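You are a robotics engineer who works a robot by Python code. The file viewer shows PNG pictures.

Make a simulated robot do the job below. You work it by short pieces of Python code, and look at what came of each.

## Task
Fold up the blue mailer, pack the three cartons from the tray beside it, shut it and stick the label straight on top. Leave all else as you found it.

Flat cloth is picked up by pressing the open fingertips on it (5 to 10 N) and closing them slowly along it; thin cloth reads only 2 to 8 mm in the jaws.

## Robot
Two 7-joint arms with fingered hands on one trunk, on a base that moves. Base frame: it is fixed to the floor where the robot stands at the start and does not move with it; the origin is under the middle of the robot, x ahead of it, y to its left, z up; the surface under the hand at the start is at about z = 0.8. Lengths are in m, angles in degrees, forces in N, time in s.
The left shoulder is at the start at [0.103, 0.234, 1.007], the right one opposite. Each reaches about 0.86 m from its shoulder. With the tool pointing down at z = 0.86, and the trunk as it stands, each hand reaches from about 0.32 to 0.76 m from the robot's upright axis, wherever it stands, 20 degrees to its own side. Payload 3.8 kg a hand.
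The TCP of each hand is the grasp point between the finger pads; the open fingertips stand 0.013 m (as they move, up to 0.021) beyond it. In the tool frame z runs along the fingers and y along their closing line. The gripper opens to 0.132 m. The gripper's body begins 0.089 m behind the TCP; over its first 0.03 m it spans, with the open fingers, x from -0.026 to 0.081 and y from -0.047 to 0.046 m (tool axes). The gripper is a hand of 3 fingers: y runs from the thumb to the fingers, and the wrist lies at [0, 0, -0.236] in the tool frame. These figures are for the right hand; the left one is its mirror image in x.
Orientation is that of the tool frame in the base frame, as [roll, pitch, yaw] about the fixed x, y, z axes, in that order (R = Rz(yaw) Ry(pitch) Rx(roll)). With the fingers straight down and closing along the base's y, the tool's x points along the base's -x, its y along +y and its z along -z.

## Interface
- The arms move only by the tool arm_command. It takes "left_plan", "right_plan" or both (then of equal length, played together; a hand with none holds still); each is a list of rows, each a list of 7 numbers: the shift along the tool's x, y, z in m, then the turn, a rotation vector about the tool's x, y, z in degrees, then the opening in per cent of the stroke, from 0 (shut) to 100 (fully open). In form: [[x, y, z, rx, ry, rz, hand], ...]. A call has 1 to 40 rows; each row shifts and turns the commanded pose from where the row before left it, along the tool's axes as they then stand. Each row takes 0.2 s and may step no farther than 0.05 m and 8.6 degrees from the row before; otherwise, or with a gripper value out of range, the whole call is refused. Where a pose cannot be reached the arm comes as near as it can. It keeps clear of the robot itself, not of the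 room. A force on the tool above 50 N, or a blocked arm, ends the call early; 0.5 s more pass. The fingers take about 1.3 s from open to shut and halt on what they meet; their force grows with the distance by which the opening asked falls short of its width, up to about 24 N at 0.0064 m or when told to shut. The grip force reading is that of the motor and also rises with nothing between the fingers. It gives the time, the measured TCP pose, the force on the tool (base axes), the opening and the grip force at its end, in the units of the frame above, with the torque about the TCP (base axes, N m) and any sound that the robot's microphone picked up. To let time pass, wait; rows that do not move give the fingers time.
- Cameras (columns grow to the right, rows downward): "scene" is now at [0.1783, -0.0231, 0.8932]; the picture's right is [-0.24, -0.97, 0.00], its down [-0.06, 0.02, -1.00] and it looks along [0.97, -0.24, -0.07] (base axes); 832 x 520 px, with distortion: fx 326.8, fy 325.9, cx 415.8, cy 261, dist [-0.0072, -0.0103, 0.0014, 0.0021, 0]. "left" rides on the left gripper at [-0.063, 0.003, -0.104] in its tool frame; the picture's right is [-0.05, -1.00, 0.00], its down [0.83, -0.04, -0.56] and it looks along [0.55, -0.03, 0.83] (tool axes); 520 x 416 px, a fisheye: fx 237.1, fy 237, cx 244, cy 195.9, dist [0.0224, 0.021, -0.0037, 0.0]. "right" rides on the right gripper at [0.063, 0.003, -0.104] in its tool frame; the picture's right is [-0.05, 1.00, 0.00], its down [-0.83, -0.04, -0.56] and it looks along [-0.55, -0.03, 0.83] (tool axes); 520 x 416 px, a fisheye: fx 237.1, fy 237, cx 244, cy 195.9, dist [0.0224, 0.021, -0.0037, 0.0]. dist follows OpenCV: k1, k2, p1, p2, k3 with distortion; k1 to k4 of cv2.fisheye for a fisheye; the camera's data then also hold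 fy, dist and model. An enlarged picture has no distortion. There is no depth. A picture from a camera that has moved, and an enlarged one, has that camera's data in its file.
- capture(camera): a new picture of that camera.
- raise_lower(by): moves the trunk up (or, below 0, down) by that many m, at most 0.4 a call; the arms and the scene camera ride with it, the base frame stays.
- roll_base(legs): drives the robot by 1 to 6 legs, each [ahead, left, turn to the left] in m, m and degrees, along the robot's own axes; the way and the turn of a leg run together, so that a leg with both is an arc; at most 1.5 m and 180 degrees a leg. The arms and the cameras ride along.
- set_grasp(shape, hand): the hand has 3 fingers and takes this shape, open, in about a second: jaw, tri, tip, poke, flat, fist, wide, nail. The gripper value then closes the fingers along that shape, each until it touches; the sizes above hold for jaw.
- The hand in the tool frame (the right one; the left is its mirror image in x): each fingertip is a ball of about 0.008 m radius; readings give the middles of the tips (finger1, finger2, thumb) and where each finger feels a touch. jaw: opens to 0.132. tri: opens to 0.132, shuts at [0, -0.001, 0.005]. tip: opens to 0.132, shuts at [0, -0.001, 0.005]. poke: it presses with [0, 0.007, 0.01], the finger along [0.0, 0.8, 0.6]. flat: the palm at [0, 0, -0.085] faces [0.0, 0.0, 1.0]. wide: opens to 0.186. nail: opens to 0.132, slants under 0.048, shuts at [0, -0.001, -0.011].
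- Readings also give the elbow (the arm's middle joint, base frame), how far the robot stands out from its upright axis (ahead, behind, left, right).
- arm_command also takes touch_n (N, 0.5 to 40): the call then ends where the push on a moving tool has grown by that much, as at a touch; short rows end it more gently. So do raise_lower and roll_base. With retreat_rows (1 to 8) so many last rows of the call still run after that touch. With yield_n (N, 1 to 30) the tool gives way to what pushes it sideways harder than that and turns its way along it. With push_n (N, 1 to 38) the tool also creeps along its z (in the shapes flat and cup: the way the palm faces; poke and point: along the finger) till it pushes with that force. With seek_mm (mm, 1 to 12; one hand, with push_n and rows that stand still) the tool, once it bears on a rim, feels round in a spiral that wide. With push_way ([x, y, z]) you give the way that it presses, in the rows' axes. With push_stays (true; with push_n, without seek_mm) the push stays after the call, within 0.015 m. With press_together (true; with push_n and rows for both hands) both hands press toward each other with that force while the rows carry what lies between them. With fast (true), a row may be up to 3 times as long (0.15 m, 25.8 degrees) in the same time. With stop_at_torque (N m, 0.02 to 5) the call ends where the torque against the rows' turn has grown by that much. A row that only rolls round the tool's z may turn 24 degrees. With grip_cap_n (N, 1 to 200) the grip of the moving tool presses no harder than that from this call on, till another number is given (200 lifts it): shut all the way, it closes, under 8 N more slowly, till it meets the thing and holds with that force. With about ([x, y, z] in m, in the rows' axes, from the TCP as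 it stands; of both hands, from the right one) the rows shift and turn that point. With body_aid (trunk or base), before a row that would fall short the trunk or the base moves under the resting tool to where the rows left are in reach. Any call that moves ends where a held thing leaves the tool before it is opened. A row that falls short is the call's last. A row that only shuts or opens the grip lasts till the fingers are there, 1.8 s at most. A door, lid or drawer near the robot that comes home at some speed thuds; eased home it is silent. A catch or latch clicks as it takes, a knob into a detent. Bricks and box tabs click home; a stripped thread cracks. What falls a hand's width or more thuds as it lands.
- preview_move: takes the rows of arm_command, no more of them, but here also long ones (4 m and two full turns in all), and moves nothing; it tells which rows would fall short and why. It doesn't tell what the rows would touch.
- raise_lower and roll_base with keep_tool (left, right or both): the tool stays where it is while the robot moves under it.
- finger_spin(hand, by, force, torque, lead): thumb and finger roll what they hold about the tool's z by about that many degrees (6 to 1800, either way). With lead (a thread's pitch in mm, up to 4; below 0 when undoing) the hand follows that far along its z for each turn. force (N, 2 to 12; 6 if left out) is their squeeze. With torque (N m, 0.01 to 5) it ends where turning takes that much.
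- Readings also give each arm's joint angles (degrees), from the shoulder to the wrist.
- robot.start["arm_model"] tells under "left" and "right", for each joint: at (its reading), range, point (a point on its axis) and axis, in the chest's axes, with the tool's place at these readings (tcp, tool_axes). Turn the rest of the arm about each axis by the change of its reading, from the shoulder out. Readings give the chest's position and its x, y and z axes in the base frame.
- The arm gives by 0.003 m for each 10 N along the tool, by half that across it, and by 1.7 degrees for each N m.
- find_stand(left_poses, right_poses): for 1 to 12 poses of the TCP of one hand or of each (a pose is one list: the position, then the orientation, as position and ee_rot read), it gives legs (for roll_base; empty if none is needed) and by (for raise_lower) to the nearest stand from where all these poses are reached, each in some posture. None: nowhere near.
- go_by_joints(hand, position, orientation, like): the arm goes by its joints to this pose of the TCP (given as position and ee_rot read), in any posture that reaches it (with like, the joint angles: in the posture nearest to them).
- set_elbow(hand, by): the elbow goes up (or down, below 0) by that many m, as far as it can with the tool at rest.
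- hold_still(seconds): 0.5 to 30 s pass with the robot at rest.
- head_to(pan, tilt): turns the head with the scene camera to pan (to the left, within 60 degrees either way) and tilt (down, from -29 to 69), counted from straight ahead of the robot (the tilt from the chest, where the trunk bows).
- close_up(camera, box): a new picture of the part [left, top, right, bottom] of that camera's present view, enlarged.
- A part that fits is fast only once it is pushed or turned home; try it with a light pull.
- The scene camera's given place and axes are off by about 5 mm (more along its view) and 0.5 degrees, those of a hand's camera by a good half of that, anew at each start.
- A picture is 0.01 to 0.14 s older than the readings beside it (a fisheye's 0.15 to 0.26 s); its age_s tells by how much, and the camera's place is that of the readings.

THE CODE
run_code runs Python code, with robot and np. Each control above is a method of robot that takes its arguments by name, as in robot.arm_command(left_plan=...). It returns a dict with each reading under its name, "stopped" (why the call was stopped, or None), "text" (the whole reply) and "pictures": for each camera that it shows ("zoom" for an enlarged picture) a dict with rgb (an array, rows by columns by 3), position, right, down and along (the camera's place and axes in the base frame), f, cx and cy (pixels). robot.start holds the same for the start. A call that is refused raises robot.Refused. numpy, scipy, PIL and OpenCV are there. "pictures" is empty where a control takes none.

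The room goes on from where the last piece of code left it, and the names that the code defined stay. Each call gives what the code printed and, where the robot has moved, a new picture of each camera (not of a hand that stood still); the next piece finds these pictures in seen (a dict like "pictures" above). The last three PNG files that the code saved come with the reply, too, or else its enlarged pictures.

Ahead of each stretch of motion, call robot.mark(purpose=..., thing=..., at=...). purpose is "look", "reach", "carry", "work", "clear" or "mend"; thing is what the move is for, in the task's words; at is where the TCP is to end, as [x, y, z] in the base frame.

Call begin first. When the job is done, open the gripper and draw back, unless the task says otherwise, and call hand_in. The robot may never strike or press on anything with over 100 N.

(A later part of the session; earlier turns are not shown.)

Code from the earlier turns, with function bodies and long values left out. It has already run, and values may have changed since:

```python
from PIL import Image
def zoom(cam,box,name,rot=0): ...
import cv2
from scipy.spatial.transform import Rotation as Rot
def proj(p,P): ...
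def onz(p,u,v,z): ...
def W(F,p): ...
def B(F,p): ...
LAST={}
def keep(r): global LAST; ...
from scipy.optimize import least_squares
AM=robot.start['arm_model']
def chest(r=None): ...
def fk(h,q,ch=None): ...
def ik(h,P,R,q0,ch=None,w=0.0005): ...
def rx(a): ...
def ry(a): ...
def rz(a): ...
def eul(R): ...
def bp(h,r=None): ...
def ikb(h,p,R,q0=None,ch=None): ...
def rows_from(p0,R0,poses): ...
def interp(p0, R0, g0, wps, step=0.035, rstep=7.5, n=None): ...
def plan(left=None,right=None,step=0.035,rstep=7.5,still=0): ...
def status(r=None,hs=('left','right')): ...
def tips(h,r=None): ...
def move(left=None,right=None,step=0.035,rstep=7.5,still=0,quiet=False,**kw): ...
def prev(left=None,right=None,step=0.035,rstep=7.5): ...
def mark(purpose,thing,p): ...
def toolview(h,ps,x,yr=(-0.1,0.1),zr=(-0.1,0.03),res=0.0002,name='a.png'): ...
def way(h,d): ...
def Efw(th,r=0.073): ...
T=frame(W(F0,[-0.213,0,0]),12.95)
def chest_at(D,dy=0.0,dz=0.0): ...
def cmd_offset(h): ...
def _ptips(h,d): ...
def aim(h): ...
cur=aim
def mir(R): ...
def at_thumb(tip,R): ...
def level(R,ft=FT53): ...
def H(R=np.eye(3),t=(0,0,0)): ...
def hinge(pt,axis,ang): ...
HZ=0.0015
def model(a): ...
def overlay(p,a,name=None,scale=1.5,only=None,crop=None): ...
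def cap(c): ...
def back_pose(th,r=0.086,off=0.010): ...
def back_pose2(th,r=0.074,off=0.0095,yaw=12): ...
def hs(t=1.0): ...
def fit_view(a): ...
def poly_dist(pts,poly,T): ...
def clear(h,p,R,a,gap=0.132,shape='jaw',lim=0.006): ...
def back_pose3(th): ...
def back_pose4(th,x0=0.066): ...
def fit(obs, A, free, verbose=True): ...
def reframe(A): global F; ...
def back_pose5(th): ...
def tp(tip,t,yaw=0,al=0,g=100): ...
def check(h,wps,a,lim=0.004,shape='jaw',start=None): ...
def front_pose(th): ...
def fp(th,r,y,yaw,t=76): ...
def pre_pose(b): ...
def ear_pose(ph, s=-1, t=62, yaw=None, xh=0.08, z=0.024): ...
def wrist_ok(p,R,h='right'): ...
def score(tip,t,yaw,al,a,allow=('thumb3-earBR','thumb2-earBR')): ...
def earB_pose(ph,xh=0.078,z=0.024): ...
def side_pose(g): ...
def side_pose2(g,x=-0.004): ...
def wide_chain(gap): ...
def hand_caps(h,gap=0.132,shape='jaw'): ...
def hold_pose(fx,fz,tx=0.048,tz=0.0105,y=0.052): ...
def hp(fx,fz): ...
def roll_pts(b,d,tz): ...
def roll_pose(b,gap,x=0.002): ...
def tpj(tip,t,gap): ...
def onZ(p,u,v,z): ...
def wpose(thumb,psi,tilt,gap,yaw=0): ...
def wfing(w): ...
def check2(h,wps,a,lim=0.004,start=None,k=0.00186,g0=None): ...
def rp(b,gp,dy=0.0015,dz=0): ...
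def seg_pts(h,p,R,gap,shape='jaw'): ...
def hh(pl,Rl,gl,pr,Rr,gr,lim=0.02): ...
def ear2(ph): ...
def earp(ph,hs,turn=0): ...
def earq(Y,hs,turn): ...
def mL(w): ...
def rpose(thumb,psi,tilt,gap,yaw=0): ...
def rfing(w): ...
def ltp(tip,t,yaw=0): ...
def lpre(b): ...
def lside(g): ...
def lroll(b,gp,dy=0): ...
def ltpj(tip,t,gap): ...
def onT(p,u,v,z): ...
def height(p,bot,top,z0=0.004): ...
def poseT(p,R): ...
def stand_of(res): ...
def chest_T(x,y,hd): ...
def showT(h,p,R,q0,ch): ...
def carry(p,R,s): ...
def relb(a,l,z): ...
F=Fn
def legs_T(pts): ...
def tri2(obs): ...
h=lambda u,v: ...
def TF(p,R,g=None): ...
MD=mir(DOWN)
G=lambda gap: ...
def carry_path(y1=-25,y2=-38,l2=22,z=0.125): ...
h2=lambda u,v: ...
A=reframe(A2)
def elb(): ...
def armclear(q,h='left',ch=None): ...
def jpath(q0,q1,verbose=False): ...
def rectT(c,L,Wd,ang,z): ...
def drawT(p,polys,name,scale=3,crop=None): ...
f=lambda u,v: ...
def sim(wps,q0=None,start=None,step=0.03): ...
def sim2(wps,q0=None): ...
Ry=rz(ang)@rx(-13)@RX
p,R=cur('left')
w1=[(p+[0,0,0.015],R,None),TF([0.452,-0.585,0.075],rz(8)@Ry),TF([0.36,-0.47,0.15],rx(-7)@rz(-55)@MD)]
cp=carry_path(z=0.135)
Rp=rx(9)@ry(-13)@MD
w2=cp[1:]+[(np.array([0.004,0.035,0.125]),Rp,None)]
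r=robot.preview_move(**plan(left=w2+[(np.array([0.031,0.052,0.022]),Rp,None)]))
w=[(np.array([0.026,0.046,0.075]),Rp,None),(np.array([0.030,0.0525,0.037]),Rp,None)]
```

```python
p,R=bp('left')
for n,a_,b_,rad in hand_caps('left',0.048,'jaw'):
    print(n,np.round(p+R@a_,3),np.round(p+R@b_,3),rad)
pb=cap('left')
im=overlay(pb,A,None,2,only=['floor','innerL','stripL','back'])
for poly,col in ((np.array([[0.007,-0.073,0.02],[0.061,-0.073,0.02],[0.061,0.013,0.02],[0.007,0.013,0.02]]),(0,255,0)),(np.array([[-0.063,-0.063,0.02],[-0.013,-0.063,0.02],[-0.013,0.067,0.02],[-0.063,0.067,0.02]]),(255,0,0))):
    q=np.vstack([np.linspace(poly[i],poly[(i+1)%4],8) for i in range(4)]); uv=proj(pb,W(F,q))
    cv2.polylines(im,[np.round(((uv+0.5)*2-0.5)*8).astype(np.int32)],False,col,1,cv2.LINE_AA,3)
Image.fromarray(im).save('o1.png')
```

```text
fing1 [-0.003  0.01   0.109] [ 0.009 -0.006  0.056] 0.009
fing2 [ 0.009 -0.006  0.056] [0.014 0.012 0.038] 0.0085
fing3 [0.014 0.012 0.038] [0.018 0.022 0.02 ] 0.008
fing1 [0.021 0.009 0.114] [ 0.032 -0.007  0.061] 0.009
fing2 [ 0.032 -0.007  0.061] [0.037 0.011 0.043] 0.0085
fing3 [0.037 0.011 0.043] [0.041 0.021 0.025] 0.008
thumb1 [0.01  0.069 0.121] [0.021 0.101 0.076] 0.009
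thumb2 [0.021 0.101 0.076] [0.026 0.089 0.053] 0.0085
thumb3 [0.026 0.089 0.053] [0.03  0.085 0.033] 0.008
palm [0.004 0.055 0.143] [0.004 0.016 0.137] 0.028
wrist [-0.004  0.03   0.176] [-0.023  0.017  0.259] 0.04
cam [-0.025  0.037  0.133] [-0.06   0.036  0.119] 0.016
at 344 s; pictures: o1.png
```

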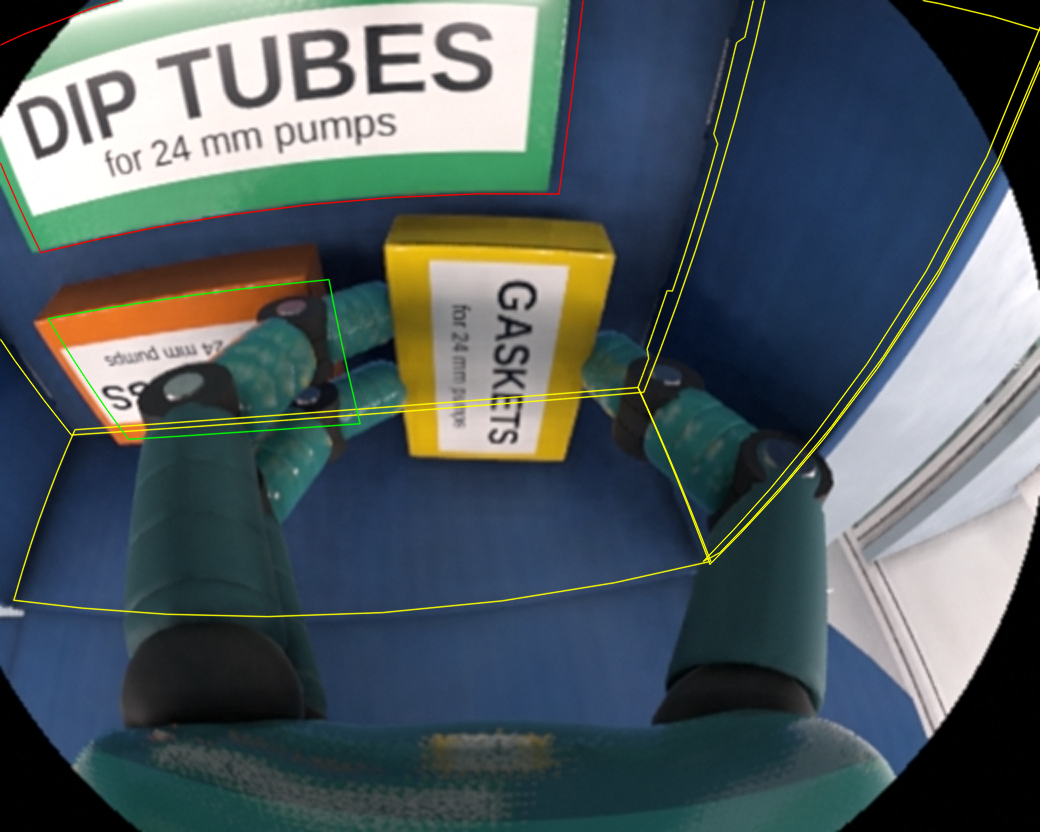

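```python
move(left=[(np.array([0.030,0.054,0.021]),Rp,None)],step=0.003,touch_n=3.0)
```

```text
t 345.4 stopped: stopped in row 3 (left hand): the force on the tool changed by as much as was asked; the commanded pose now lies on the row's line, as far along as the tool got
  left p [30.2 53.  30.5] z [ 0.22  0.15 -0.96] y [-0.01 -0.99 -0.16] F [-0.3  0.7 -0.2] T [ 0.01 -0.    0.01] gap 0.0459 grip 9.3 q [ -46   36   56  110 -123   81   86]
   left_touch : [[-0.0126, 0.0251, 0.0052], [0.0108, 0.0245, 0.0051], [-0.0002, -0.0253, 0.0045]]
   left joints allow a turn about the tool's z of : [270.0, -120.0]
   stopped in row 3 (left hand) : the force on the tool changed by as much as was asked; the commanded pose now lies on the row's line, as far along as the tool got
at 345 s; pictures: scene
```

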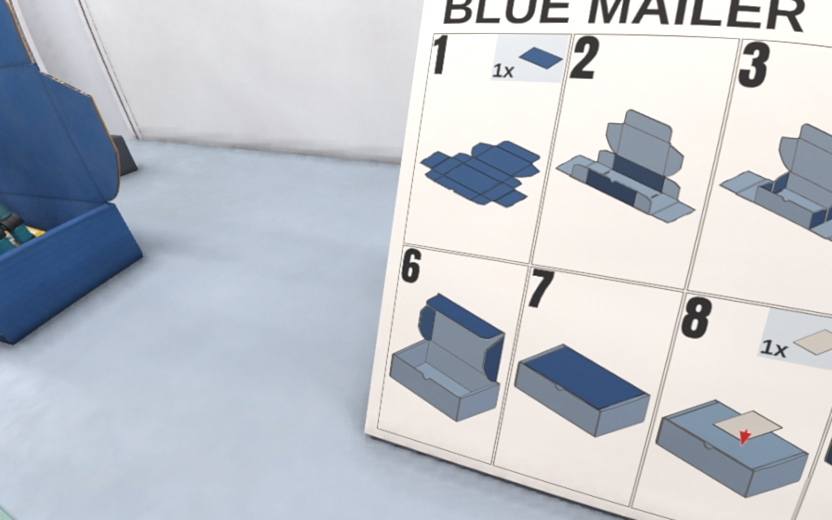

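```python
move(left=[(np.array([0.030,0.045,0.0315]),Rp,None),(np.array([0.030,0.053,0.030]),Rp,None)],step=0.004,quiet=True)
move(left=[(np.array([0.030,0.0535,0.021]),Rp,None)],step=0.003,touch_n=2.5)
```

```text
t 347.9 stopped: stopped in row 3 (left hand): the force on the tool changed by as much as was asked; the commanded pose now lies on the row's line, as far along as the tool got
  left p [29.9 54.5 25.6] z [ 0.22  0.15 -0.96] y [-0.01 -0.99 -0.16] F [-0.3  0.4 -0.3] T [-0.01 -0.01  0.01] gap 0.0459 grip 9.9 q [ -45   36   56  110 -123   81   86]
   left_touch : [[-0.0124, 0.0248, 0.0052], [0.0108, 0.0242, 0.0047], [-0.0004, -0.025, 0.0038]]
   left joints allow a turn about the tool's z of : [270.0, -130.0]
   stopped in row 3 (left hand) : the force on the tool changed by as much as was asked; the commanded pose now lies on the row's line, as far along as the tool got
at 348 s; pictures: scene, left
```

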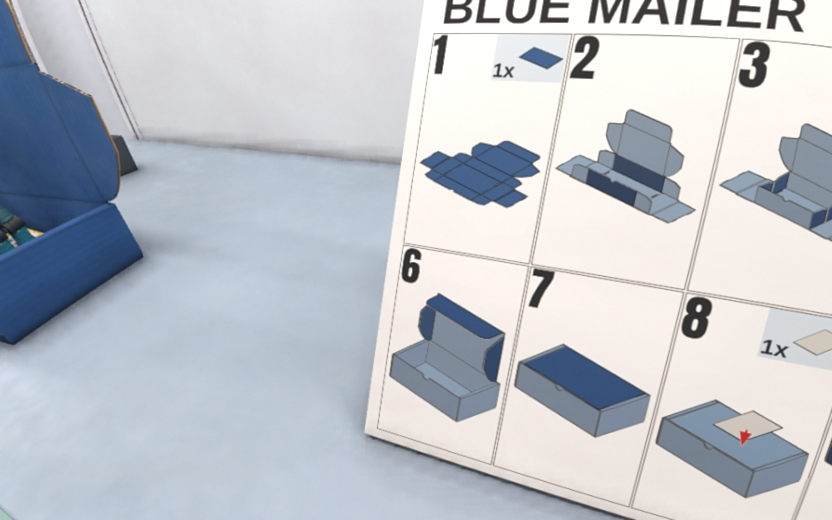

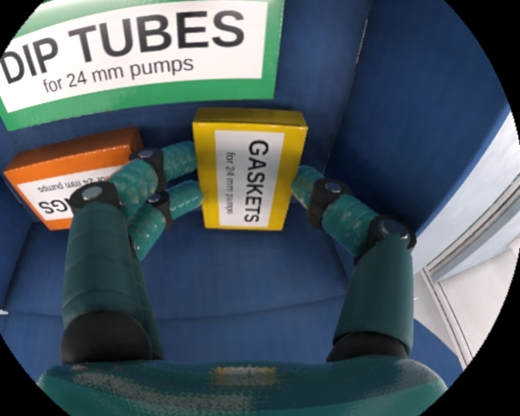

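```python
mark('clear','yellow carton',[0.0,0.03,0.13])
p,R=cur('left')
move(left=[(p+[0,-0.002,0.0005],R,G(0.059))],still=4,quiet=True)
print(LAST['left_finger_gap'],LAST['left_touch'] if 'left_touch' in LAST else None)
if LAST['left_finger_gap']>0.055:
    move(left=[(p+[-0.003,-0.003,0.025],R,None),(np.array([-0.003,0.03,0.13]),R,None)],step=0.028,still=2)
    pb=cap('left'); overlay(pb,A,'o1.png',2,only=['floor','front','back','innerL','innerR','stripL','stripR','flapL','flapR']); elb()
```

```text
0.0589 [[-0.012, 0.0573, -0.0071], None, None]
t 350.7 stopped: None
  left p [ -2.7  30.7 131.6] z [ 0.22  0.15 -0.96] y [-0.01 -0.99 -0.16] F [ 0.6 -0.1 -0.4] T [ 0.    0.01 -0.02] gap 0.0586 grip 0.1 q [ -51   35   72  123 -112   95   89]
   left_mean force : [-0.45, 0.09, 0.57]
   right_mean force : [-0.14, 0.23, -0.1]
   left joints allow a turn about the tool's z of : [260.0, -90.0]
elbow [-0.183 -0.021  0.271] lid corner [ 0.246 -0.063  0.283] dist 0.431
at 351 s; pictures: scene, left, o1.png
```

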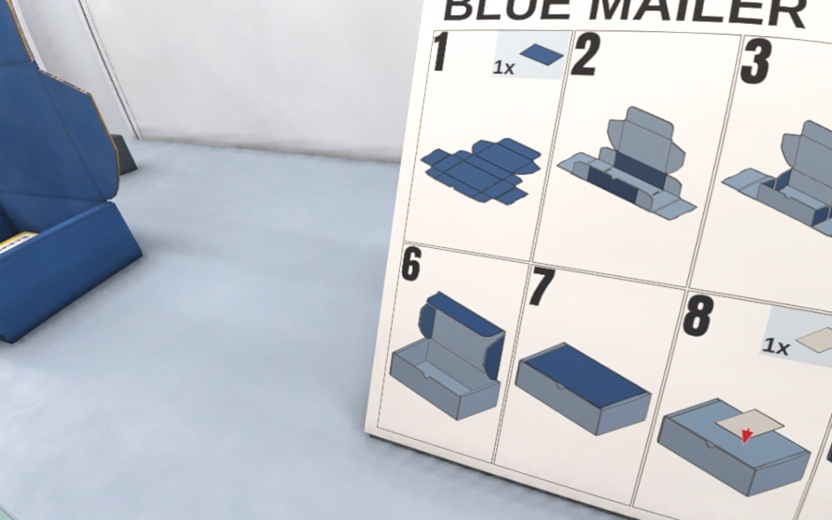

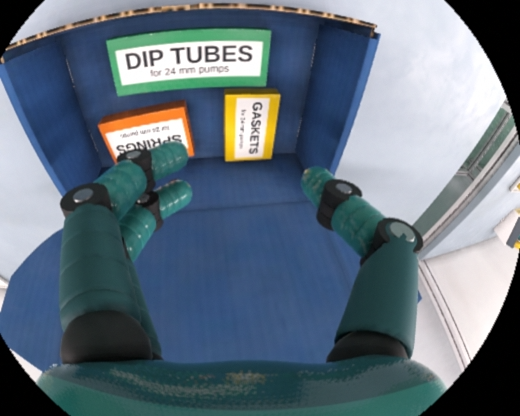

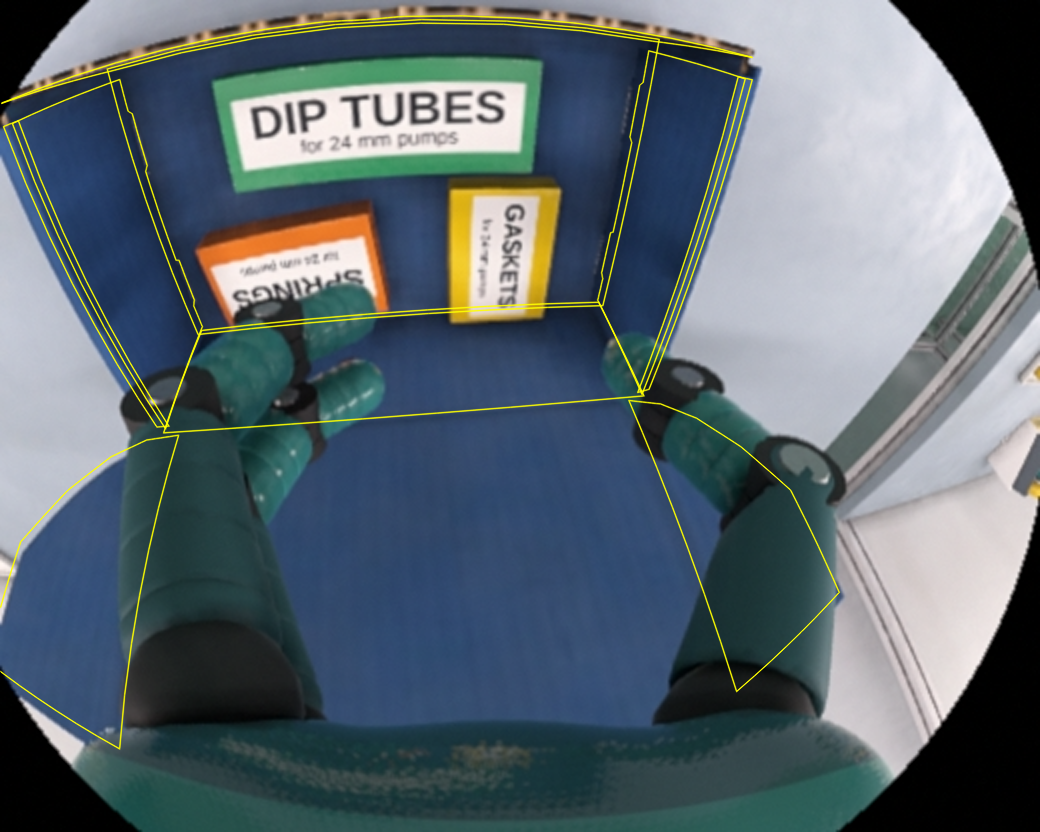

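```python
for n,c in dict(orange=((196,249),(375,213),(388,311)),green=((214,83),(543,60),(531,171),(236,191)),yellow=((449,188),(561,187),(543,320),(451,323))).items():
    print(n,[np.round(B(F,onz(pb,u/2,v/2,0.82)),3).tolist() for u,v in c])
z1=zoom('scene',[380,240,832,520],'z1.png')
print(A)
```

```text
orange [[0.013, -0.093, 0.02], [0.005, -0.005, 0.02], [0.06, -0.003, 0.02]]
green [[-0.06, -0.065, 0.02], [-0.062, 0.064, 0.02], [-0.013, 0.064, 0.02], [-0.012, -0.065, 0.02]]
yellow [[-0.005, 0.028, 0.02], [-0.005, 0.078, 0.02], [0.072, 0.079, 0.02], [0.071, 0.029, 0.02]]
{'back': 88.492, 'x': 0.0, 'yaw': 0.0, 'y': 0.0, 'earBL': 90, 'earBR': 88, 'ex': -0.1559863860903754, 'flapR': 10.4775, 'front': 85.4854, 'innerR': 180, 'earFR': 88, 'sideR': 90, 'earFL': 90, 'stripR': 90, 'innerL': 180, 'stripL': 78, 'sideL': 90}
at 351 s; pictures: z1.png
```

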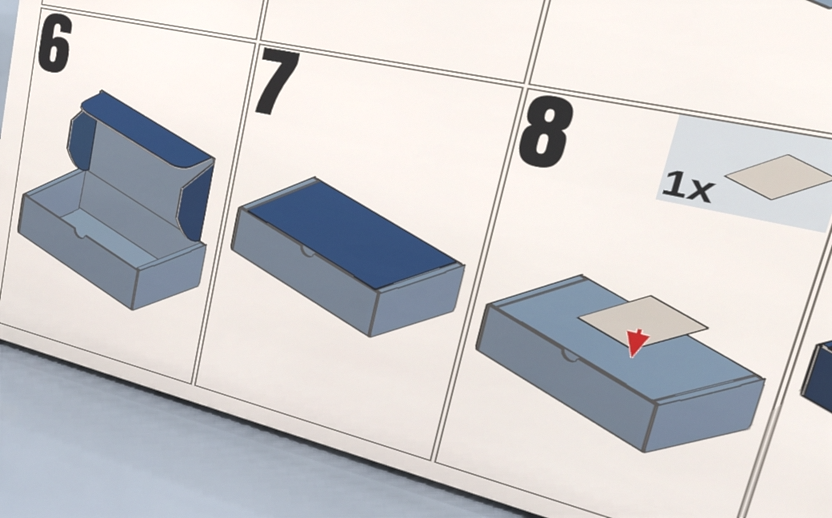

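```python
print(HZ)
def panel_pose(a,name,pt,zf):
    Tm=model(a)['T'+name]; Rm=Tm[:3,:3]; z=Rm@(np.array(zf,float)/np.linalg.norm(zf)); y=-Rm[:,2]; x=np.cross(y,z)
    P=(Tm@np.r_[pt,1])[:3]
    return P-0.0045*z+0.0005*y,np.stack([x,y,z],1)
def tuckpose(s,a,th=None,w=0.035,Y0=0.085,t=30,back=0,g=None):
    a=dict(a); 
    if th is not None: a['tuck']=th
    tt=np.radians(t); p,R=panel_pose(a,'tuck',[0.298+w,s*Y0,0.0015],[-np.sin(tt),-s*np.cos(tt),0]); return (p-back*R[:,2],R,g)
def flappose(s,a,ph=None,lid=None,ss=0.095,w=0.042,gam=47,back=0,g=None):
    a=dict(a); n='flap'+('L' if s>0 else 'R')
    if ph is not None: a[n]=ph
    if lid is not None: a['lid']=lid
    gg=np.radians(gam); p,R=panel_pose(a,n,[0.151+ss,s*(0.109+w),0.0015],[-np.cos(gg),-s*np.sin(gg),0]); return (p-back*R[:,2],R,g)
def seq(s,a):
    L=[tuckpose(s,a,0,back=0.05)]+[tuckpose(s,a,th) for th in (0,25,50,75,103,75,45)]+[tuckpose(s,a,40,back=0.04),flappose(s,a,0,back=0.05)]
    L+=[flappose(s,a,ph) for ph in (0,25,50,75,96)]+[flappose(s,a,96,lid) for lid in (13,26,39)]+[flappose(s,a,96,39,back=0.055)]
    return L
def ikseq(h,L,q0,ch,verbose=False):
    q=np.array(q0,float); out=[]; lo,hi=np.array(AM[h]['range']).T
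    for p,R,_ in L:
        q,ep,er=ik(h,W(F,p),F['R']@R,q,ch); pts=fk(h,q,ch)[2]
        out.append((ep,er,np.minimum(q-lo,hi-q).min(),q.copy()))
        if verbose: print('  ',np.round(p,3),np.round(q).astype(int),'%.4f %.1f'%(ep,er),'elbow',np.round(B(T,pts[3]),2),'wrist',np.round(B(T,pts[5]),2))
    return out
for X in (-0.32,-0.38,-0.44,-0.50):
    c=B(T,F['c']); Yb=c[1]+(X-c[0])*np.tan(np.radians(F['ang']-T['ang']))
    ch=chest_T(X,Yb,F['ang']-T['ang'])
    for seed in ([60,70,-60,90,0,60,0],[60,70,-60,90,-80,60,80],[60,70,-60,90,80,-60,-80],[40,50,-30,100,-80,60,-20]):
        o=ikseq('left',seq(1,A),seed,ch)
        print(X,round(Yb,3),seed,'maxerr %.4f %.1f margin %.0f'%(max(v[0] for v in o),max(v[1] for v in o),min(v[2] for v in o)),np.round(o[0][3]).astype(int),np.round(o[-1][3]).astype(int))
```

```text
0.0015
-0.32 -0.013 [60, 70, -60, 90, 0, 60, 0] maxerr 0.0000 0.0 margin 1 [ 113   61 -119   69    9   65  171] [ 29  31 -68 131 -56 -92 168]
-0.32 -0.013 [60, 70, -60, 90, -80, 60, 80] maxerr 0.0000 0.0 margin 1 [ 113   61 -119   69    9   65  171] [ 29  31 -68 131 -56 -92 168]
-0.32 -0.013 [60, 70, -60, 90, 80, -60, -80] maxerr 0.0000 0.0 margin 1 [ 79  59 -53  69 138 -73  22] [ 29  31 -68 131 -56 -92 168]
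-0.32 -0.013 [40, 50, -30, 100, -80, 60, -20] maxerr 0.0017 1.1 margin 1 [  67   43  -16   68  -72   91 -147] [ 120   -6 -145  130 -138  114  104]
-0.38 -0.018 [60, 70, -60, 90, 0, 60, 0] maxerr 0.0000 0.0 margin 1 [ 109   46 -123   40   16   80  171] [ 32  30 -60 124 -49 -84 168]
-0.38 -0.018 [60, 70, -60, 90, -80, 60, 80] maxerr 0.0000 0.0 margin 1 [ 109   46 -123   40   16   80  171] [ 32  30 -60 124 -49 -84 168]
-0.38 -0.018 [60, 70, -60, 90, 80, -60, -80] maxerr 0.0000 0.0 margin 1 [ 85  44 -45  40 128 -87  15] [ 32  30 -60 124 -49 -84 168]
-0.38 -0.018 [40, 50, -30, 100, -80, 60, -20] maxerr 0.0074 5.1 margin 1 [  81   38  -22   40  -74   94 -162] [ 110   15 -138  123 -161  114   78]
-0.44 -0.023 [60, 70, -60, 90, 0, 60, 0] maxerr 0.0179 6.1 margin 1 [ 104   33 -146   15   42   88  171] [ 35  28 -53 115 -44 -76 168]
-0.44 -0.023 [60, 70, -60, 90, -80, 60, 80] maxerr 0.0179 6.1 margin 1 [ 104   33 -146   15   42   88  171] [ 35  28 -53 115 -44 -76 168]
-0.44 -0.023 [60, 70, -60, 90, 80, -60, -80] maxerr 0.1096 35.9 margin 1 [ 97  34 -74  11 151 -89   1] [ 16   6 -31 114 -51 -53 145]
-0.44 -0.023 [40, 50, -30, 100, -80, 60, -20] maxerr 0.0179 9.6 margin 1 [  90   31  -12   18  -89   93 -171] [ 114   16 -141  115 -161  102   78]
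-0.5 -0.028 [60, 70, -60, 90, 0, 60, 0] maxerr 0.0428 14.4 margin 1 [ 104   32 -146   14   43   79  171] [ 39  25 -47 104 -41 -68 168]
-0.5 -0.028 [60, 70, -60, 90, -80, 60, 80] maxerr 0.0428 14.4 margin 1 [ 104   32 -146   14   43   79  171] [ 39  25 -47 104 -41 -68 168]
-0.5 -0.028 [60, 70, -60, 90, 80, -60, -80] maxerr 0.0924 27.2 margin 1 [ 97  33 -73  11 150 -79   1] [ 23   0 -22 104 -48 -45 141]
-0.5 -0.028 [40, 50, -30, 100, -80, 60, -20] maxerr 0.0428 14.6 margin 1 [  92   30  -14   16  -89   84 -171] [ 114   16 -144  104 -162   90   77]
at 351 s; pictures: none, as the robot has not moved
```

```python
FLIP=rz(180)
def ikm(h,P,R,q0,ch,wm=0.02):
    lo,hi=np.array(AM[h]['range']).T; q0=np.clip(np.array(q0,float),lo+0.6,hi-0.6)
    def f(q):
        p,r,_=fk(h,q,ch); m=np.minimum(q-lo,hi-q)
        return np.r_[(p-P)*10,Rot.from_matrix(r@R.T).as_rotvec()*2,0.0005*(q-q0)/10,wm*np.maximum(0,25-m)/25*0.1]
    s=least_squares(f,q0,bounds=(lo+0.5,hi-0.5),max_nfev=40); e=f(s.x)
    return s.x,np.linalg.norm(e[:3])/10,np.degrees(np.linalg.norm(e[3:6])/2)
def ikseq(h,L,q0,ch,verbose=False):
    q=np.array(q0,float); out=[]; lo,hi=np.array(AM[h]['range']).T
    for p,R,_ in L:
        qp=q; q,ep,er=ikm(h,W(F,p),F['R']@R,q,ch); pts=fk(h,q,ch)[2]
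        out.append((ep,er,np.minimum(q-lo,hi-q).min(),q.copy(),np.abs(q-qp).max() if out else 0))
        if verbose: print('  ',np.round(p,3),np.round(q).astype(int),'%.4f %.1f'%(ep,er),'elbow',np.round(B(T,pts[3]),2),'wrist',np.round(B(T,pts[5]),2))
    return out
X=-0.36; ch=chest_T(X,-0.017,F['ang']-T['ang'])
for flip in (0,1):
    L=[(p,R@FLIP if flip else R,g) for p,R,g in seq(1,A)]
    for seed in ([60,70,-60,90,0,60,150],[60,70,-60,90,-80,60,0],[60,70,-60,90,120,-70,0],[60,70,-60,90,120,-70,-150],[60,70,-60,90,-120,-70,0]):
        o=ikseq('left',L,seed,ch)
        print(flip,seed,'maxerr %.4f %.1f margin %.0f jump %.0f'%(max(v[0] for v in o),max(v[1] for v in o),min(v[2] for v in o),max(v[4] for v in o)),np.round(o[0][3]).astype(int),np.round(o[-1][3]).astype(int))
o=ikseq('left',seq(1,A),[60,70,-60,90,120,-70,0],ch,True)
```

```text
0 [60, 70, -60, 90, 0, 60, 150] maxerr 0.0000 0.0 margin 1 jump 48 [ 110   52 -120   52   12   73  171] [ 18  22 -51 126 -55 -73 158]
0 [60, 70, -60, 90, -80, 60, 0] maxerr 0.0055 3.7 margin 1 jump 75 [  80   47  -40   52  -55   85 -160] [ 116    5 -143  126 -149  113   91]
0 [60, 70, -60, 90, 120, -70, 0] maxerr 0.0000 0.0 margin 3 jump 69 [ 83  51 -52  52 135 -81  17] [ 18  22 -50 126 -55 -73 158]
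0 [60, 70, -60, 90, 120, -70, -150] maxerr 0.0000 0.0 margin 1 jump 78 [ 89  53 -67  52 148 -77  12] [ 19  23 -51 126 -55 -74 159]
0 [60, 70, -60, 90, -120, -70, 0] maxerr 0.0000 0.0 margin 1 jump 49 [ 112   51 -125   52 -163  -74  -10] [ 116    5 -143  126 -149  113   91]
1 [60, 70, -60, 90, 0, 60, 150] maxerr 0.0437 31.8 margin 1 jump 53 [ 79  46 -37  52 -57  86  21] [  62   49  -59  138 -163   98  171]
1 [60, 70, -60, 90, -80, 60, 0] maxerr 0.0437 31.8 margin 1 jump 66 [ 83  50 -52  52 -45  81  17] [  62   49  -59  138 -163   98  171]
1 [60, 70, -60, 90, 120, -70, 0] maxerr 0.0055 3.7 margin 1 jump 73 [  78   46  -36   52  121  -86 -159] [ 115    6 -142  126   29 -114   89]
1 [60, 70, -60, 90, 120, -70, -150] maxerr 0.0055 3.7 margin 1 jump 73 [  81   49  -46   52  130  -83 -161] [ 115    6 -142  126   29 -114   89]
1 [60, 70, -60, 90, -120, -70, 0] maxerr 0.0437 31.8 margin 1 jump 72 [ 87  53 -61  52 -37  78  14] [  62   49  -59  138 -163   98  171]
   [0.084 0.132 0.286] [ 83  51 -52  52 135 -81  17] 0.0000 0.0 elbow [-0.08  0.4   0.37] wrist [0.21 0.37 0.4 ]
   [0.083 0.089 0.261] [ 82  47 -54  55 134 -75  19] 0.0000 0.0 elbow [-0.07  0.39  0.35] wrist [0.22 0.33 0.38]
   [0.067 0.089 0.258] [ 72  57 -48  80 126 -54   8] 0.0000 0.0 elbow [-0.12  0.44  0.33] wrist [0.15 0.32 0.37]
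   [0.054 0.089 0.248] [ 60  60 -42  95 117 -37  -8] 0.0000 0.0 elbow [-0.16  0.47  0.29] wrist [0.1  0.32 0.33]
   [0.046 0.089 0.234] [ 45  54 -32 100 113 -27 -35] 0.0000 0.0 elbow [-0.19  0.46  0.23] wrist [0.06 0.31 0.27]
   [0.045 0.089 0.216] [ 34  38 -19  94 124 -33 -85] 0.0000 0.0 elbow [-0.22  0.41  0.15] wrist [0.06 0.31 0.19]
   [0.046 0.089 0.234] [ 49  58 -38 100 122 -23 -40] 0.0000 0.0 elbow [-0.19  0.47  0.25] wrist [0.06 0.31 0.27]
   [0.057 0.089 0.251] [ 66  62 -50  93 126 -36  -8] 0.0000 0.0 elbow [-0.15  0.47  0.32] wrist [0.11 0.32 0.34]
   [0.047 0.124 0.269] [ 66  67 -48  92 130 -43  -6] 0.0000 0.0 elbow [-0.17  0.49  0.34] wrist [0.1  0.35 0.36]
   [0.082 0.191 0.209] [ 83  53 -61  50 130 -82  11] 0.0000 0.0 elbow [-0.09  0.41  0.37] wrist [0.21 0.4  0.37]
   [0.081 0.154 0.174] [ 81  50 -62  53 129 -76  13] 0.0000 0.0 elbow [-0.08  0.4   0.35] wrist [0.21 0.36 0.34]
   [0.062 0.15  0.175] [ 77  66 -67  88 117 -45  50] 0.0000 0.0 elbow [-0.14  0.47  0.37] wrist [0.12 0.33 0.34]
   [0.046 0.138 0.175] [ 86  71 -81 109  71 -33 119] 0.0000 0.0 elbow [-0.15  0.48  0.41] wrist [0.05 0.27 0.34]
   [0.037 0.121 0.176] [ 78  60 -68 118  43 -66 159] 0.0000 0.0 elbow [-0.12  0.45  0.36] wrist [0.02 0.18 0.34]
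   [0.035 0.105 0.176] [ 72  42 -56 113  30 -96 169] 0.0000 0.0 elbow [-0.08  0.38  0.29] wrist [0.02 0.1  0.34]
   [0.014 0.105 0.164] [ 56  36 -51 122   3 -98 164] 0.0000 0.0 elbow [-0.12  0.37  0.2 ] wrist [-0.04  0.1   0.29]
   [-0.004  0.105  0.147] [ 43  32 -53 124 -22 -90 163] 0.0000 0.0 elbow [-0.18  0.37  0.15] wrist [-0.08  0.09  0.22]
   [-0.017  0.105  0.127] [ 29  27 -51 119 -48 -75 165] 0.0000 0.0 elbow [-0.25  0.35  0.09] wrist [-0.1   0.09  0.15]
   [-0.072  0.101  0.132] [ 18  22 -50 126 -55 -73 158] 0.0000 0.0 elbow [-0.31  0.33  0.07] wrist [-0.16  0.08  0.16]
at 351 s; pictures: none, as the robot has not moved
```

```python
L=[(p,R@FLIP,g) for p,R,g in seq(1,A)]
o=ikseq('left',L,[83,50,-52,52,-45,81,17],ch,True)
print()
o=ikseq('left',L[9:],[83,50,-52,52,-45,81,17],chest_T(-0.44,-0.02,F['ang']-T['ang']),True)
```

```text
[0.084 0.132 0.286] [ 83  51 -52  52 -45  81  17] 0.0000 0.0 elbow [-0.08  0.4   0.37] wrist [0.21 0.37 0.4 ]
   [0.083 0.089 0.261] [ 82  47 -53  55 -47  75  19] 0.0000 0.0 elbow [-0.07  0.39  0.35] wrist [0.22 0.33 0.38]
   [0.067 0.089 0.258] [ 71  56 -47  80 -55  54   8] 0.0000 0.0 elbow [-0.12  0.44  0.33] wrist [0.15 0.32 0.37]
   [0.054 0.089 0.248] [ 59  59 -41  95 -63  37  -7] 0.0000 0.0 elbow [-0.16  0.47  0.29] wrist [0.1  0.32 0.33]
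   [0.046 0.089 0.234] [ 46  54 -32 100 -66  27 -35] 0.0000 0.0 elbow [-0.19  0.46  0.23] wrist [0.06 0.31 0.27]
   [0.045 0.089 0.216] [ 34  36 -17  94 -59  35 -83] 0.0000 0.0 elbow [-0.22  0.4   0.14] wrist [0.06 0.31 0.19]
   [0.046 0.089 0.234] [ 46  55 -34 100 -64  26 -36] 0.0000 0.0 elbow [-0.19  0.47  0.24] wrist [0.06 0.31 0.27]
   [0.057 0.089 0.251] [ 63  60 -44  93 -60  39  -4] 0.0000 0.0 elbow [-0.15  0.47  0.31] wrist [0.11 0.32 0.34]
   [0.047 0.124 0.269] [ 62  65 -42  92 -55  46  -3] 0.0000 0.0 elbow [-0.16  0.48  0.32] wrist [0.1  0.35 0.36]
   [0.082 0.191 0.209] [ 81  52 -55  50 -55  84  13] 0.0000 0.0 elbow [-0.09  0.41  0.36] wrist [0.21 0.4  0.37]
   [0.081 0.154 0.174] [ 78  49 -56  53 -56  79  14] 0.0000 0.0 elbow [-0.08  0.4   0.34] wrist [0.21 0.36 0.34]
   [0.062 0.15  0.175] [ 72  64 -59  88 -68  49  53] 0.0000 0.0 elbow [-0.14  0.47  0.35] wrist [0.12 0.33 0.34]
   [0.046 0.138 0.175] [  83   71  -76  109 -109   36  118] 0.0000 0.0 elbow [-0.15  0.48  0.4 ] wrist [0.05 0.27 0.34]
   [0.037 0.121 0.176] [  75   59  -63  118 -138   68  156] 0.0000 0.0 elbow [-0.12  0.45  0.34] wrist [0.02 0.18 0.34]
   [0.035 0.105 0.176] [  72   42  -57  113 -149   96  170] 0.0000 0.0 elbow [-0.08  0.38  0.29] wrist [0.02 0.1  0.34]
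   [0.014 0.105 0.164] [  66   43  -58  121 -163   96  171] 0.0055 4.5 elbow [-0.1   0.39  0.26] wrist [-0.03  0.1   0.31]
   [-0.004  0.105  0.147] [  65   46  -60  125 -163   93  171] 0.0215 17.4 elbow [-0.11  0.41  0.27] wrist [-0.04  0.12  0.3 ]
   [-0.017  0.105  0.127] [  65   49  -61  128 -163   89  171] 0.0380 30.5 elbow [-0.12  0.42  0.27] wrist [-0.05  0.13  0.3 ]
   [-0.072  0.101  0.132] [  62   49  -59  138 -163   98  171] 0.0437 31.8 elbow [-0.12  0.42  0.26] wrist [-0.1   0.13  0.31]

   [0.082 0.191 0.209] [ 94  35 -75  11 -41  88  -4] 0.0175 5.9 elbow [-0.12  0.31  0.38] wrist [0.17 0.39 0.37]
   [0.081 0.154 0.174] [ 92  31 -79  11 -37  84  -4] 0.0154 5.2 elbow [-0.11  0.29  0.36] wrist [0.18 0.35 0.34]
   [0.062 0.15  0.175] [ 92  26 -47   3 -69  82  11] 0.0235 7.9 elbow [-0.11  0.27  0.37] wrist [0.18 0.35 0.34]
   [0.046 0.138 0.175] [  95   23  -15    3 -111   77   36] 0.0602 19.8 elbow [-0.11  0.25  0.39] wrist [0.19 0.31 0.36]
   [0.037 0.121 0.176] [ 102   12  -11    3 -146   73   82] 0.0821 26.5 elbow [-0.11  0.19  0.42] wrist [0.19 0.18 0.4 ]
   [0.035 0.105 0.176] [ 104   -1  -25    3 -163   75  128] 0.0734 23.9 elbow [-0.12  0.11  0.4 ] wrist [0.16 0.04 0.38]
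   [0.014 0.105 0.164] [ 100   -9  -51    3 -163   73  153] 0.0980 31.5 elbow [-0.15  0.07  0.36] wrist [ 0.13 -0.04  0.31]
   [-0.004  0.105  0.147] [  93  -16  -76    3 -163   73  171] 0.1091 35.9 elbow [-0.17  0.05  0.3 ] wrist [ 0.09 -0.08  0.22]
   [-0.017  0.105  0.127] [  89  -18  -85    3 -163   74  171] 0.1133 42.6 elbow [-0.18  0.04  0.28] wrist [ 0.07 -0.09  0.18]
   [-0.072  0.101  0.132] [  88  -22  -88    3 -163   85  171] 0.1268 48.7 elbow [-0.2   0.02  0.27] wrist [ 0.04 -0.13  0.17]
at 351 s; pictures: none, as the robot has not moved
```

```python
def asif(L,X,Y,hd):
    bx,by,bh=LAST['robot x, y, heading']; b=W(T,[X,Y,0]); b[2]=0; Rr=rz(bh-(T['ang']+hd))
    return [(B(F,np.array([bx,by,0])+Rr@(W(F,p)-b)),F['R'].T@Rr@F['R']@R,g) for p,R,g in L]
def pv(h,L,**kw):
    rows=rows_from(*cur(h),[(p,R,50) for p,R,g in L])
    try: return robot.preview_move(**{h+'_plan':rows})['text'].split('\n')[0][:330]
    except robot.Refused as e: return 'refused '+str(e)
hd=F['ang']-T['ang']
for X in (-0.32,-0.37):
  for flip in (1,0):
    for h,s in (('left',1),('right',-1)):
        L=[(p,R@FLIP if flip else R,g) for p,R,g in seq(s,A)]
        L=asif(L,X,-0.017,hd)
        print(X,flip,h,pv(h,L))
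```

```text
-0.32 1 left left hand would fall short: row 16, 17, 18, 19 (row 16: joint 5, 7 at its end (1 is at the shoulder); short by 0.011 m and 6.0 degrees; another posture of the arm reaches the last pose; with body_aid the robot looks for a place from which the rows are in reach)
-0.32 1 right right hand would fall short: row 5, 6, 7, 8 (row 5: joint 7 at its end (1 is at the shoulder); short by 0.017 m and 27.0 degrees; another posture of the arm reaches the last pose; with body_aid the robot looks for a place from which the rows are in reach)
-0.32 0 left left hand would fall short: row 1, 2, 3, 4, 5, 6, 7, 8, 10, 11, 12, 13, 14, 15, 16, 17, 18, 19 (row 1: joint 1, 2, 7 at its end (1 is at the shoulder); short by 0.097 m and 12.0 degrees; another posture of the arm reaches the last pose; with body_aid the robot looks for a place from which the rows are in reach)
-0.32 0 right every row is in reach
-0.37 1 left left hand would fall short: row 16, 17, 18, 19 (row 16: joint 5, 7 at its end (1 is at the shoulder); short by 0.007 m and 4.0 degrees; another posture of the arm reaches the last pose; with body_aid the robot looks for a place from which the rows are in reach)
-0.37 1 right right hand would fall short: row 4, 5, 6, 7, 8, 9 (row 4: joint 7 at its end (1 is at the shoulder); short by 0.007 m and 11.0 degrees; another posture of the arm reaches the last pose; with body_aid the robot looks for a place from which the rows are in reach)
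-0.37 0 left every row is in reach
-0.37 0 right every row is in reach
at 351 s; pictures: scene
```

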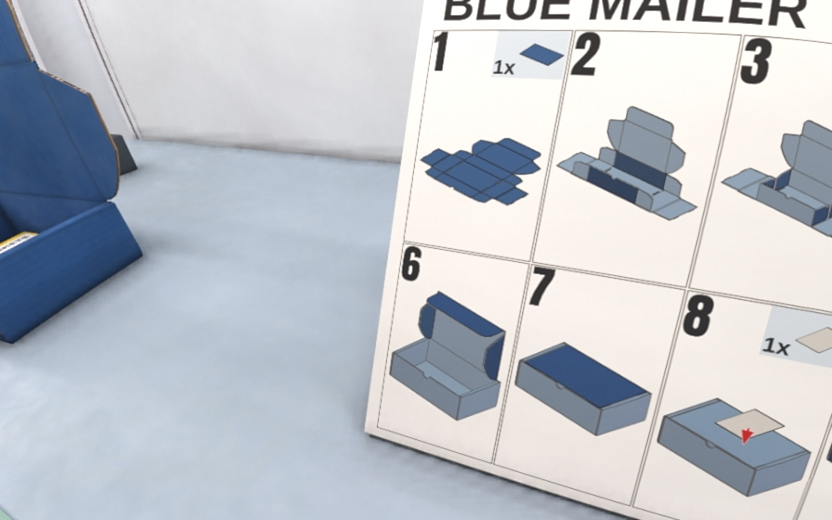

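```python
hold=(np.array([-0.07,0.20,0.23]),rx(9)@ry(-13)@MD,G(0.06))
q=np.array(LAST['left_joint angles'])
for p,R,g in interp(*cur('left'),50,[(hold[0],hold[1],50)],0.04,7): q,ep,er=ikb('left',p,R,q)
print(np.round(q),ep)
way_=[(-0.157,-0.513,-28.35),(-0.33,-0.33,-14),(-0.37,-0.017,hd)]
qr=np.array(LAST['right_joint angles'])
for a_,b_ in zip(way_[:-1],way_[1:]):
    for t in np.linspace(0,1,5)[1:]:
        bb=np.array(a_)*(1-t)+np.array(b_)*t; ch=chest_T(*bb)
        q,ep,er=ikm('left',W(F,hold[0]),F['R']@hold[1],q,ch); pts=fk('left',q,ch)[2]
        print(np.round(bb,2),np.round(q).astype(int),'%.4f'%ep,'elbow',np.round(B(T,pts[3]),2),'right hand',np.round(B(T,fk('right',qr,ch)[0]),2))
prev(left=[hold])
print(legs_T(way_[1:]))
```

```text
[ -62.   41.   90.   88. -101.   97.   58.] 8.724816328363737e-08
[ -0.2   -0.47 -24.76] [ -55   47   88   99 -103  101   71] 0.0000 elbow [-0.22  0.05  0.33] right hand [-0.05 -0.91  0.15]
[ -0.24  -0.42 -21.18] [ -51   56   82  106 -103  101   84] 0.0000 elbow [-0.25  0.12  0.33] right hand [-0.07 -0.86  0.15]
[ -0.29  -0.38 -17.59] [ -47   67   74  109 -101   99   96] 0.0000 elbow [-0.26  0.18  0.35] right hand [-0.08 -0.8   0.15]
[ -0.33  -0.33 -14.  ] [-43  81  64 109 -98  93 108] 0.0000 elbow [-0.27  0.23  0.39] right hand [-0.1  -0.74  0.15]
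[-0.34 -0.25 -9.29] [-42  97  57 114 -92  86 124] 0.0000 elbow [-0.25  0.3   0.44] right hand [-0.08 -0.64  0.15]
[-0.35 -0.17 -4.57] [-43 117  55 116 -86  77 137] 0.0000 elbow [-0.22  0.35  0.5 ] right hand [-0.06 -0.54  0.15]
[-0.36 -0.1   0.14] [-46 137  59 112 -80  71 146] 0.0000 elbow [-0.2   0.37  0.54] right hand [-0.04 -0.44  0.15]
[-0.37 -0.02  4.85] [-65 146  87 109 -87  77 153] 0.0127 elbow [-0.18  0.43  0.5 ] right hand [-0.02 -0.33  0.15]
6 rows; every row is in reach
left fingertips at the last pose, as now bent (base frame): [[0.374, -0.021, 1.017], [0.396, -0.014, 1.023], [0.362, 0.055, 1.033]]
[[-0.22850522645530744, 0.10840539588425877, 14.35], [-0.06512693701561105, 0.31021063394242265, 18.8519]]
at 351 s; pictures: scene
```

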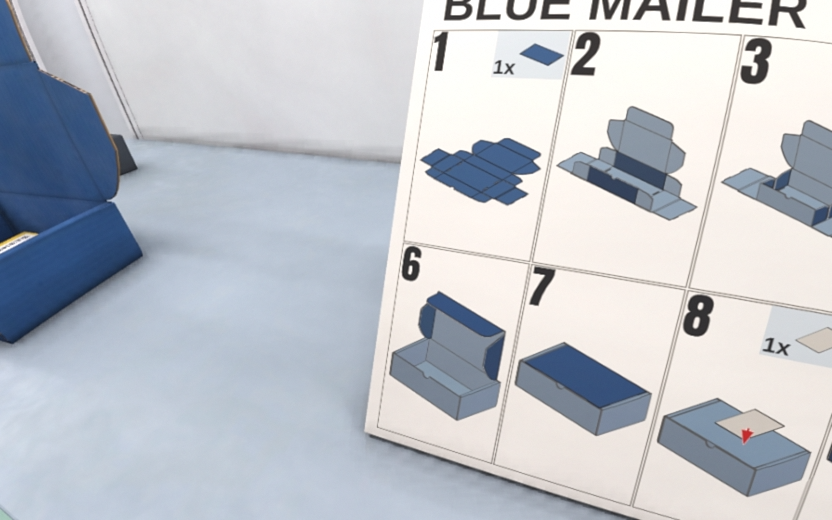

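```python
mark('reach','blue mailer (lid)',tuckpose(1,A,0)[0])
r=keep(robot.roll_base(legs=legs_T([(-0.37,-0.017,hd)])))
status(r)
bx,by,bh=LAST['robot x, y, heading']; print('base',np.round(B(T,[bx,by,0.8]),3),bh-T['ang'])
r=keep(robot.head_to(pan=0,tilt=10))
sc=cap('scene'); overlay(sc,A,'o1.png',1.5)
```

```text
t 355.2 stopped: None
  left p [-539.5  646.4  129.6] z [ 0.1   0.25 -0.96] y [ 0.54 -0.82 -0.16] F [ 0.2  0.7 -0.4] T [-0.04  0.    0.02] gap 0.0586 grip 0.0 q [ -51   35   72  123 -112   95   89]
  right p [-205.4 -339.2  149.9] z [ 0.25  0.06 -0.97] y [-0.24  0.97 -0.  ] F [ 0.1  0.3 -0.1] T [-0.    0.03  0.01] gap 0.0788 grip 0.0 q [ 42 112 -41 140  87 -56 -51]
base [-0.378 -0.019  0.   ] 5.449999999999999
at 357 s; pictures: scene, right, left, o1.png
```

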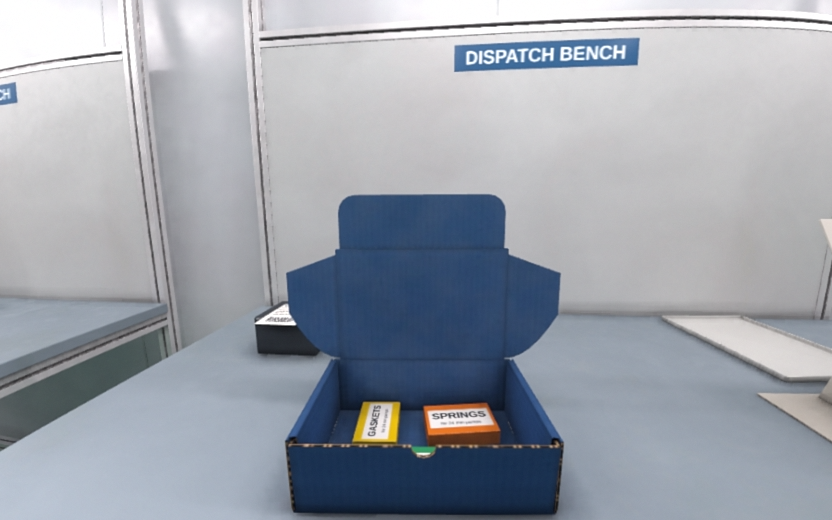

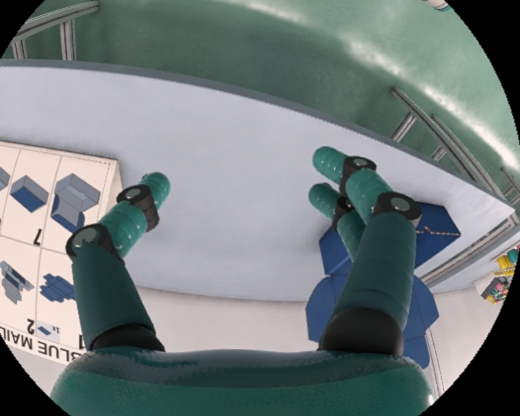

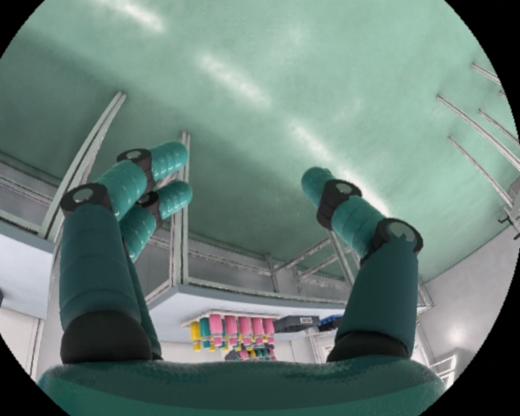

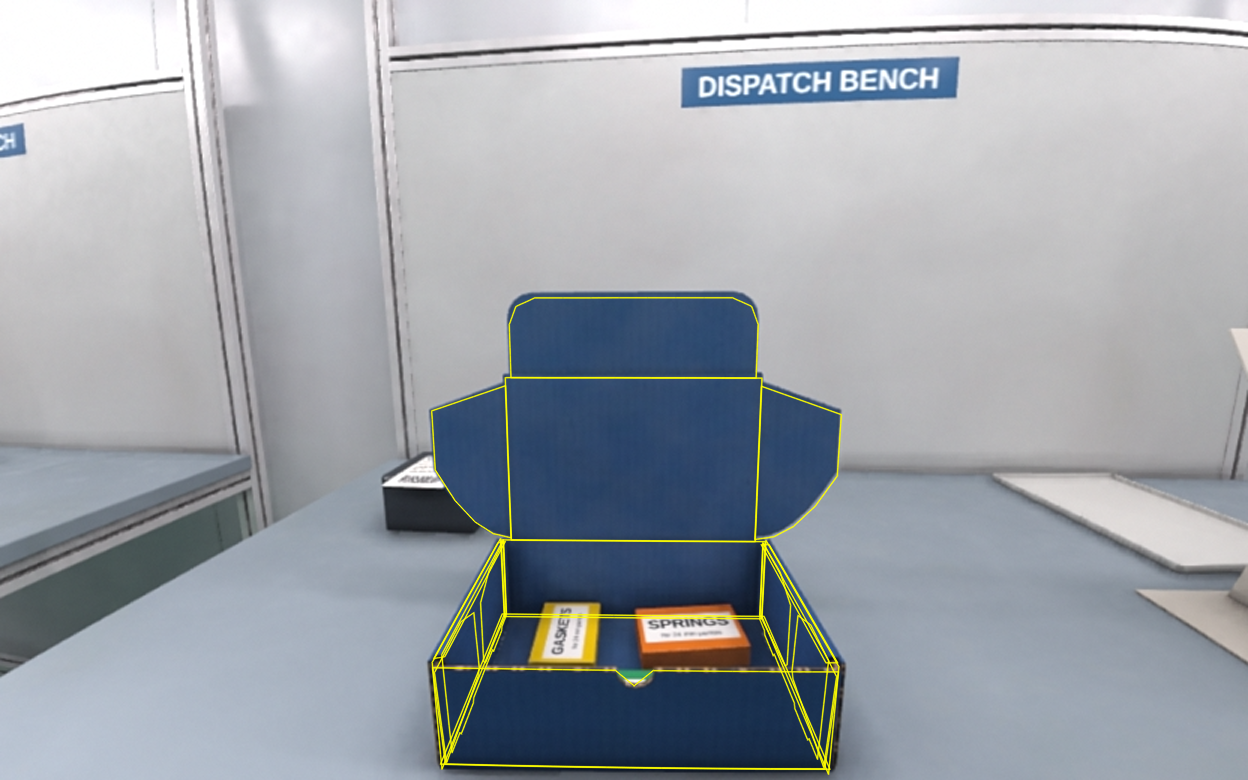

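```python
ch=chest()
for h,s,seeds in (('left',1,([83,51,-52,52,135,-81,17],)),('right',-1,([83,51,-52,52,135,-81,17],[83,51,-52,52,-135,81,-17],[110,52,-120,52,-12,-73,-171]))):
    for seed in seeds:
        o=ikseq(h,seq(s,A),seed,ch)
        print(h,seed,'maxerr %.4f %.1f margin %.0f jump %.0f'%(max(v[0] for v in o),max(v[1] for v in o),min(v[2] for v in o),max(v[4] for v in o)),np.round(o[0][3]).astype(int),np.round(o[-1][3]).astype(int))
Mo=model(A)
LIDPTS=np.vstack([np.linspace(Mo[k][i],Mo[k][(i+1)%len(Mo[k])],10) for k in ('lid','tuck','flapR','flapL','back','front','sideR','sideL') for i in range(len(Mo[k]))])
def jpathF(h,q0,q1,n=14):
    P0=fk(h,q0)[0];P1=fk(h,q1)[0]; u=(P1-P0)/np.linalg.norm(P1-P0)
    for t in np.linspace(0,1,n):
        P,R,pts=fk(h,q0+(q1-q0)*t); seg=B(F,np.linspace(pts[5],P,10))
        print('  %.2f'%t,np.round(B(F,P),3),np.round((F['R'].T@R)[:,2],2),'elbow',np.round(B(F,pts[3]),2),'off %.2f'%np.linalg.norm(np.cross(P-P0,u)),'box %.3f'%np.linalg.norm(seg[:,None]-LIDPTS[None],axis=2).min())
pl=tuckpose(1,A,0,back=0.12); ql,ep,er=ikm('left',W(F,pl[0]),F['R']@pl[1],[83,51,-52,52,135,-81,17],ch); print(np.round(ql),ep)
jpathF('left',np.array(LAST['left_joint angles']),ql)
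```

```text
left [83, 51, -52, 52, 135, -81, 17] maxerr 0.0000 0.0 margin 8 jump 64 [ 86  46 -53  43 134 -84  14] [ 19  20 -48 124 -54 -71 157]
right [83, 51, -52, 52, 135, -81, 17] maxerr 0.0000 0.0 margin 5 jump 66 [ 85  49 -52  46 135 -83  15] [ 19  22 -48 125 -54 -72 158]
right [83, 51, -52, 52, -135, 81, -17] maxerr 0.0067 4.6 margin 1 jump 77 [  79   42  -28   45  -67   91 -160] [ 115    8 -143  125 -152  112   89]
right [110, 52, -120, 52, -12, -73, -171] maxerr 0.0000 0.0 margin 1 jump 49 [ 116   44 -146   45 -143  -81  -17] [ 115    8 -143  125 -152  112   89]
[ 92.  47. -54.  29. 136. -95.   9.] 1.1466024469661287e-06
  0.00 [-0.54   0.648  0.13 ] [ 0.1   0.25 -0.96] elbow [-0.79  0.42  0.27] off 0.00 box 0.702
  0.08 [-0.396  0.596  0.097] [ 0.55 -0.07 -0.83] elbow [-0.75  0.43  0.22] off 0.08 box 0.573
  0.15 [-0.272  0.553  0.126] [ 0.83 -0.3  -0.47] elbow [-0.7   0.44  0.18] off 0.11 box 0.478
  0.23 [-0.178  0.541  0.177] [ 0.94 -0.33 -0.05] elbow [-0.65  0.45  0.15] off 0.13 box 0.445
  0.31 [-0.1    0.558  0.212] [ 0.95 -0.19  0.24] elbow [-0.59  0.46  0.13] off 0.19 box 0.424
  0.38 [-0.024  0.579  0.211] [0.95 0.02 0.31] elbow [-0.52  0.46  0.13] off 0.25 box 0.419
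  0.46 [0.053 0.58  0.178] [0.97 0.16 0.19] elbow [-0.46  0.45  0.13] off 0.30 box 0.405
  0.54 [0.122 0.546 0.131] [ 0.98  0.17 -0.06] elbow [-0.4   0.45  0.15] off 0.34 box 0.359
  0.62 [0.171 0.482 0.09 ] [ 0.94  0.05 -0.32] elbow [-0.35  0.44  0.17] off 0.35 box 0.304
  0.69 [0.19  0.404 0.072] [ 0.82 -0.15 -0.54] elbow [-0.3   0.43  0.21] off 0.33 box 0.248
  0.77 [0.184 0.328 0.085] [ 0.63 -0.38 -0.67] elbow [-0.26  0.41  0.25] off 0.28 box 0.189
  0.85 [0.16  0.264 0.134] [ 0.41 -0.59 -0.7 ] elbow [-0.24  0.4   0.3 ] off 0.21 box 0.122
  0.92 [0.126 0.218 0.215] [ 0.19 -0.75 -0.63] elbow [-0.22  0.38  0.35] off 0.12 box 0.067
  1.00 [0.085 0.193 0.321] [-0.01 -0.87 -0.5 ] elbow [-0.21  0.37  0.4 ] off 0.00 box 0.102
at 357 s; pictures: none, as the robot has not moved
```

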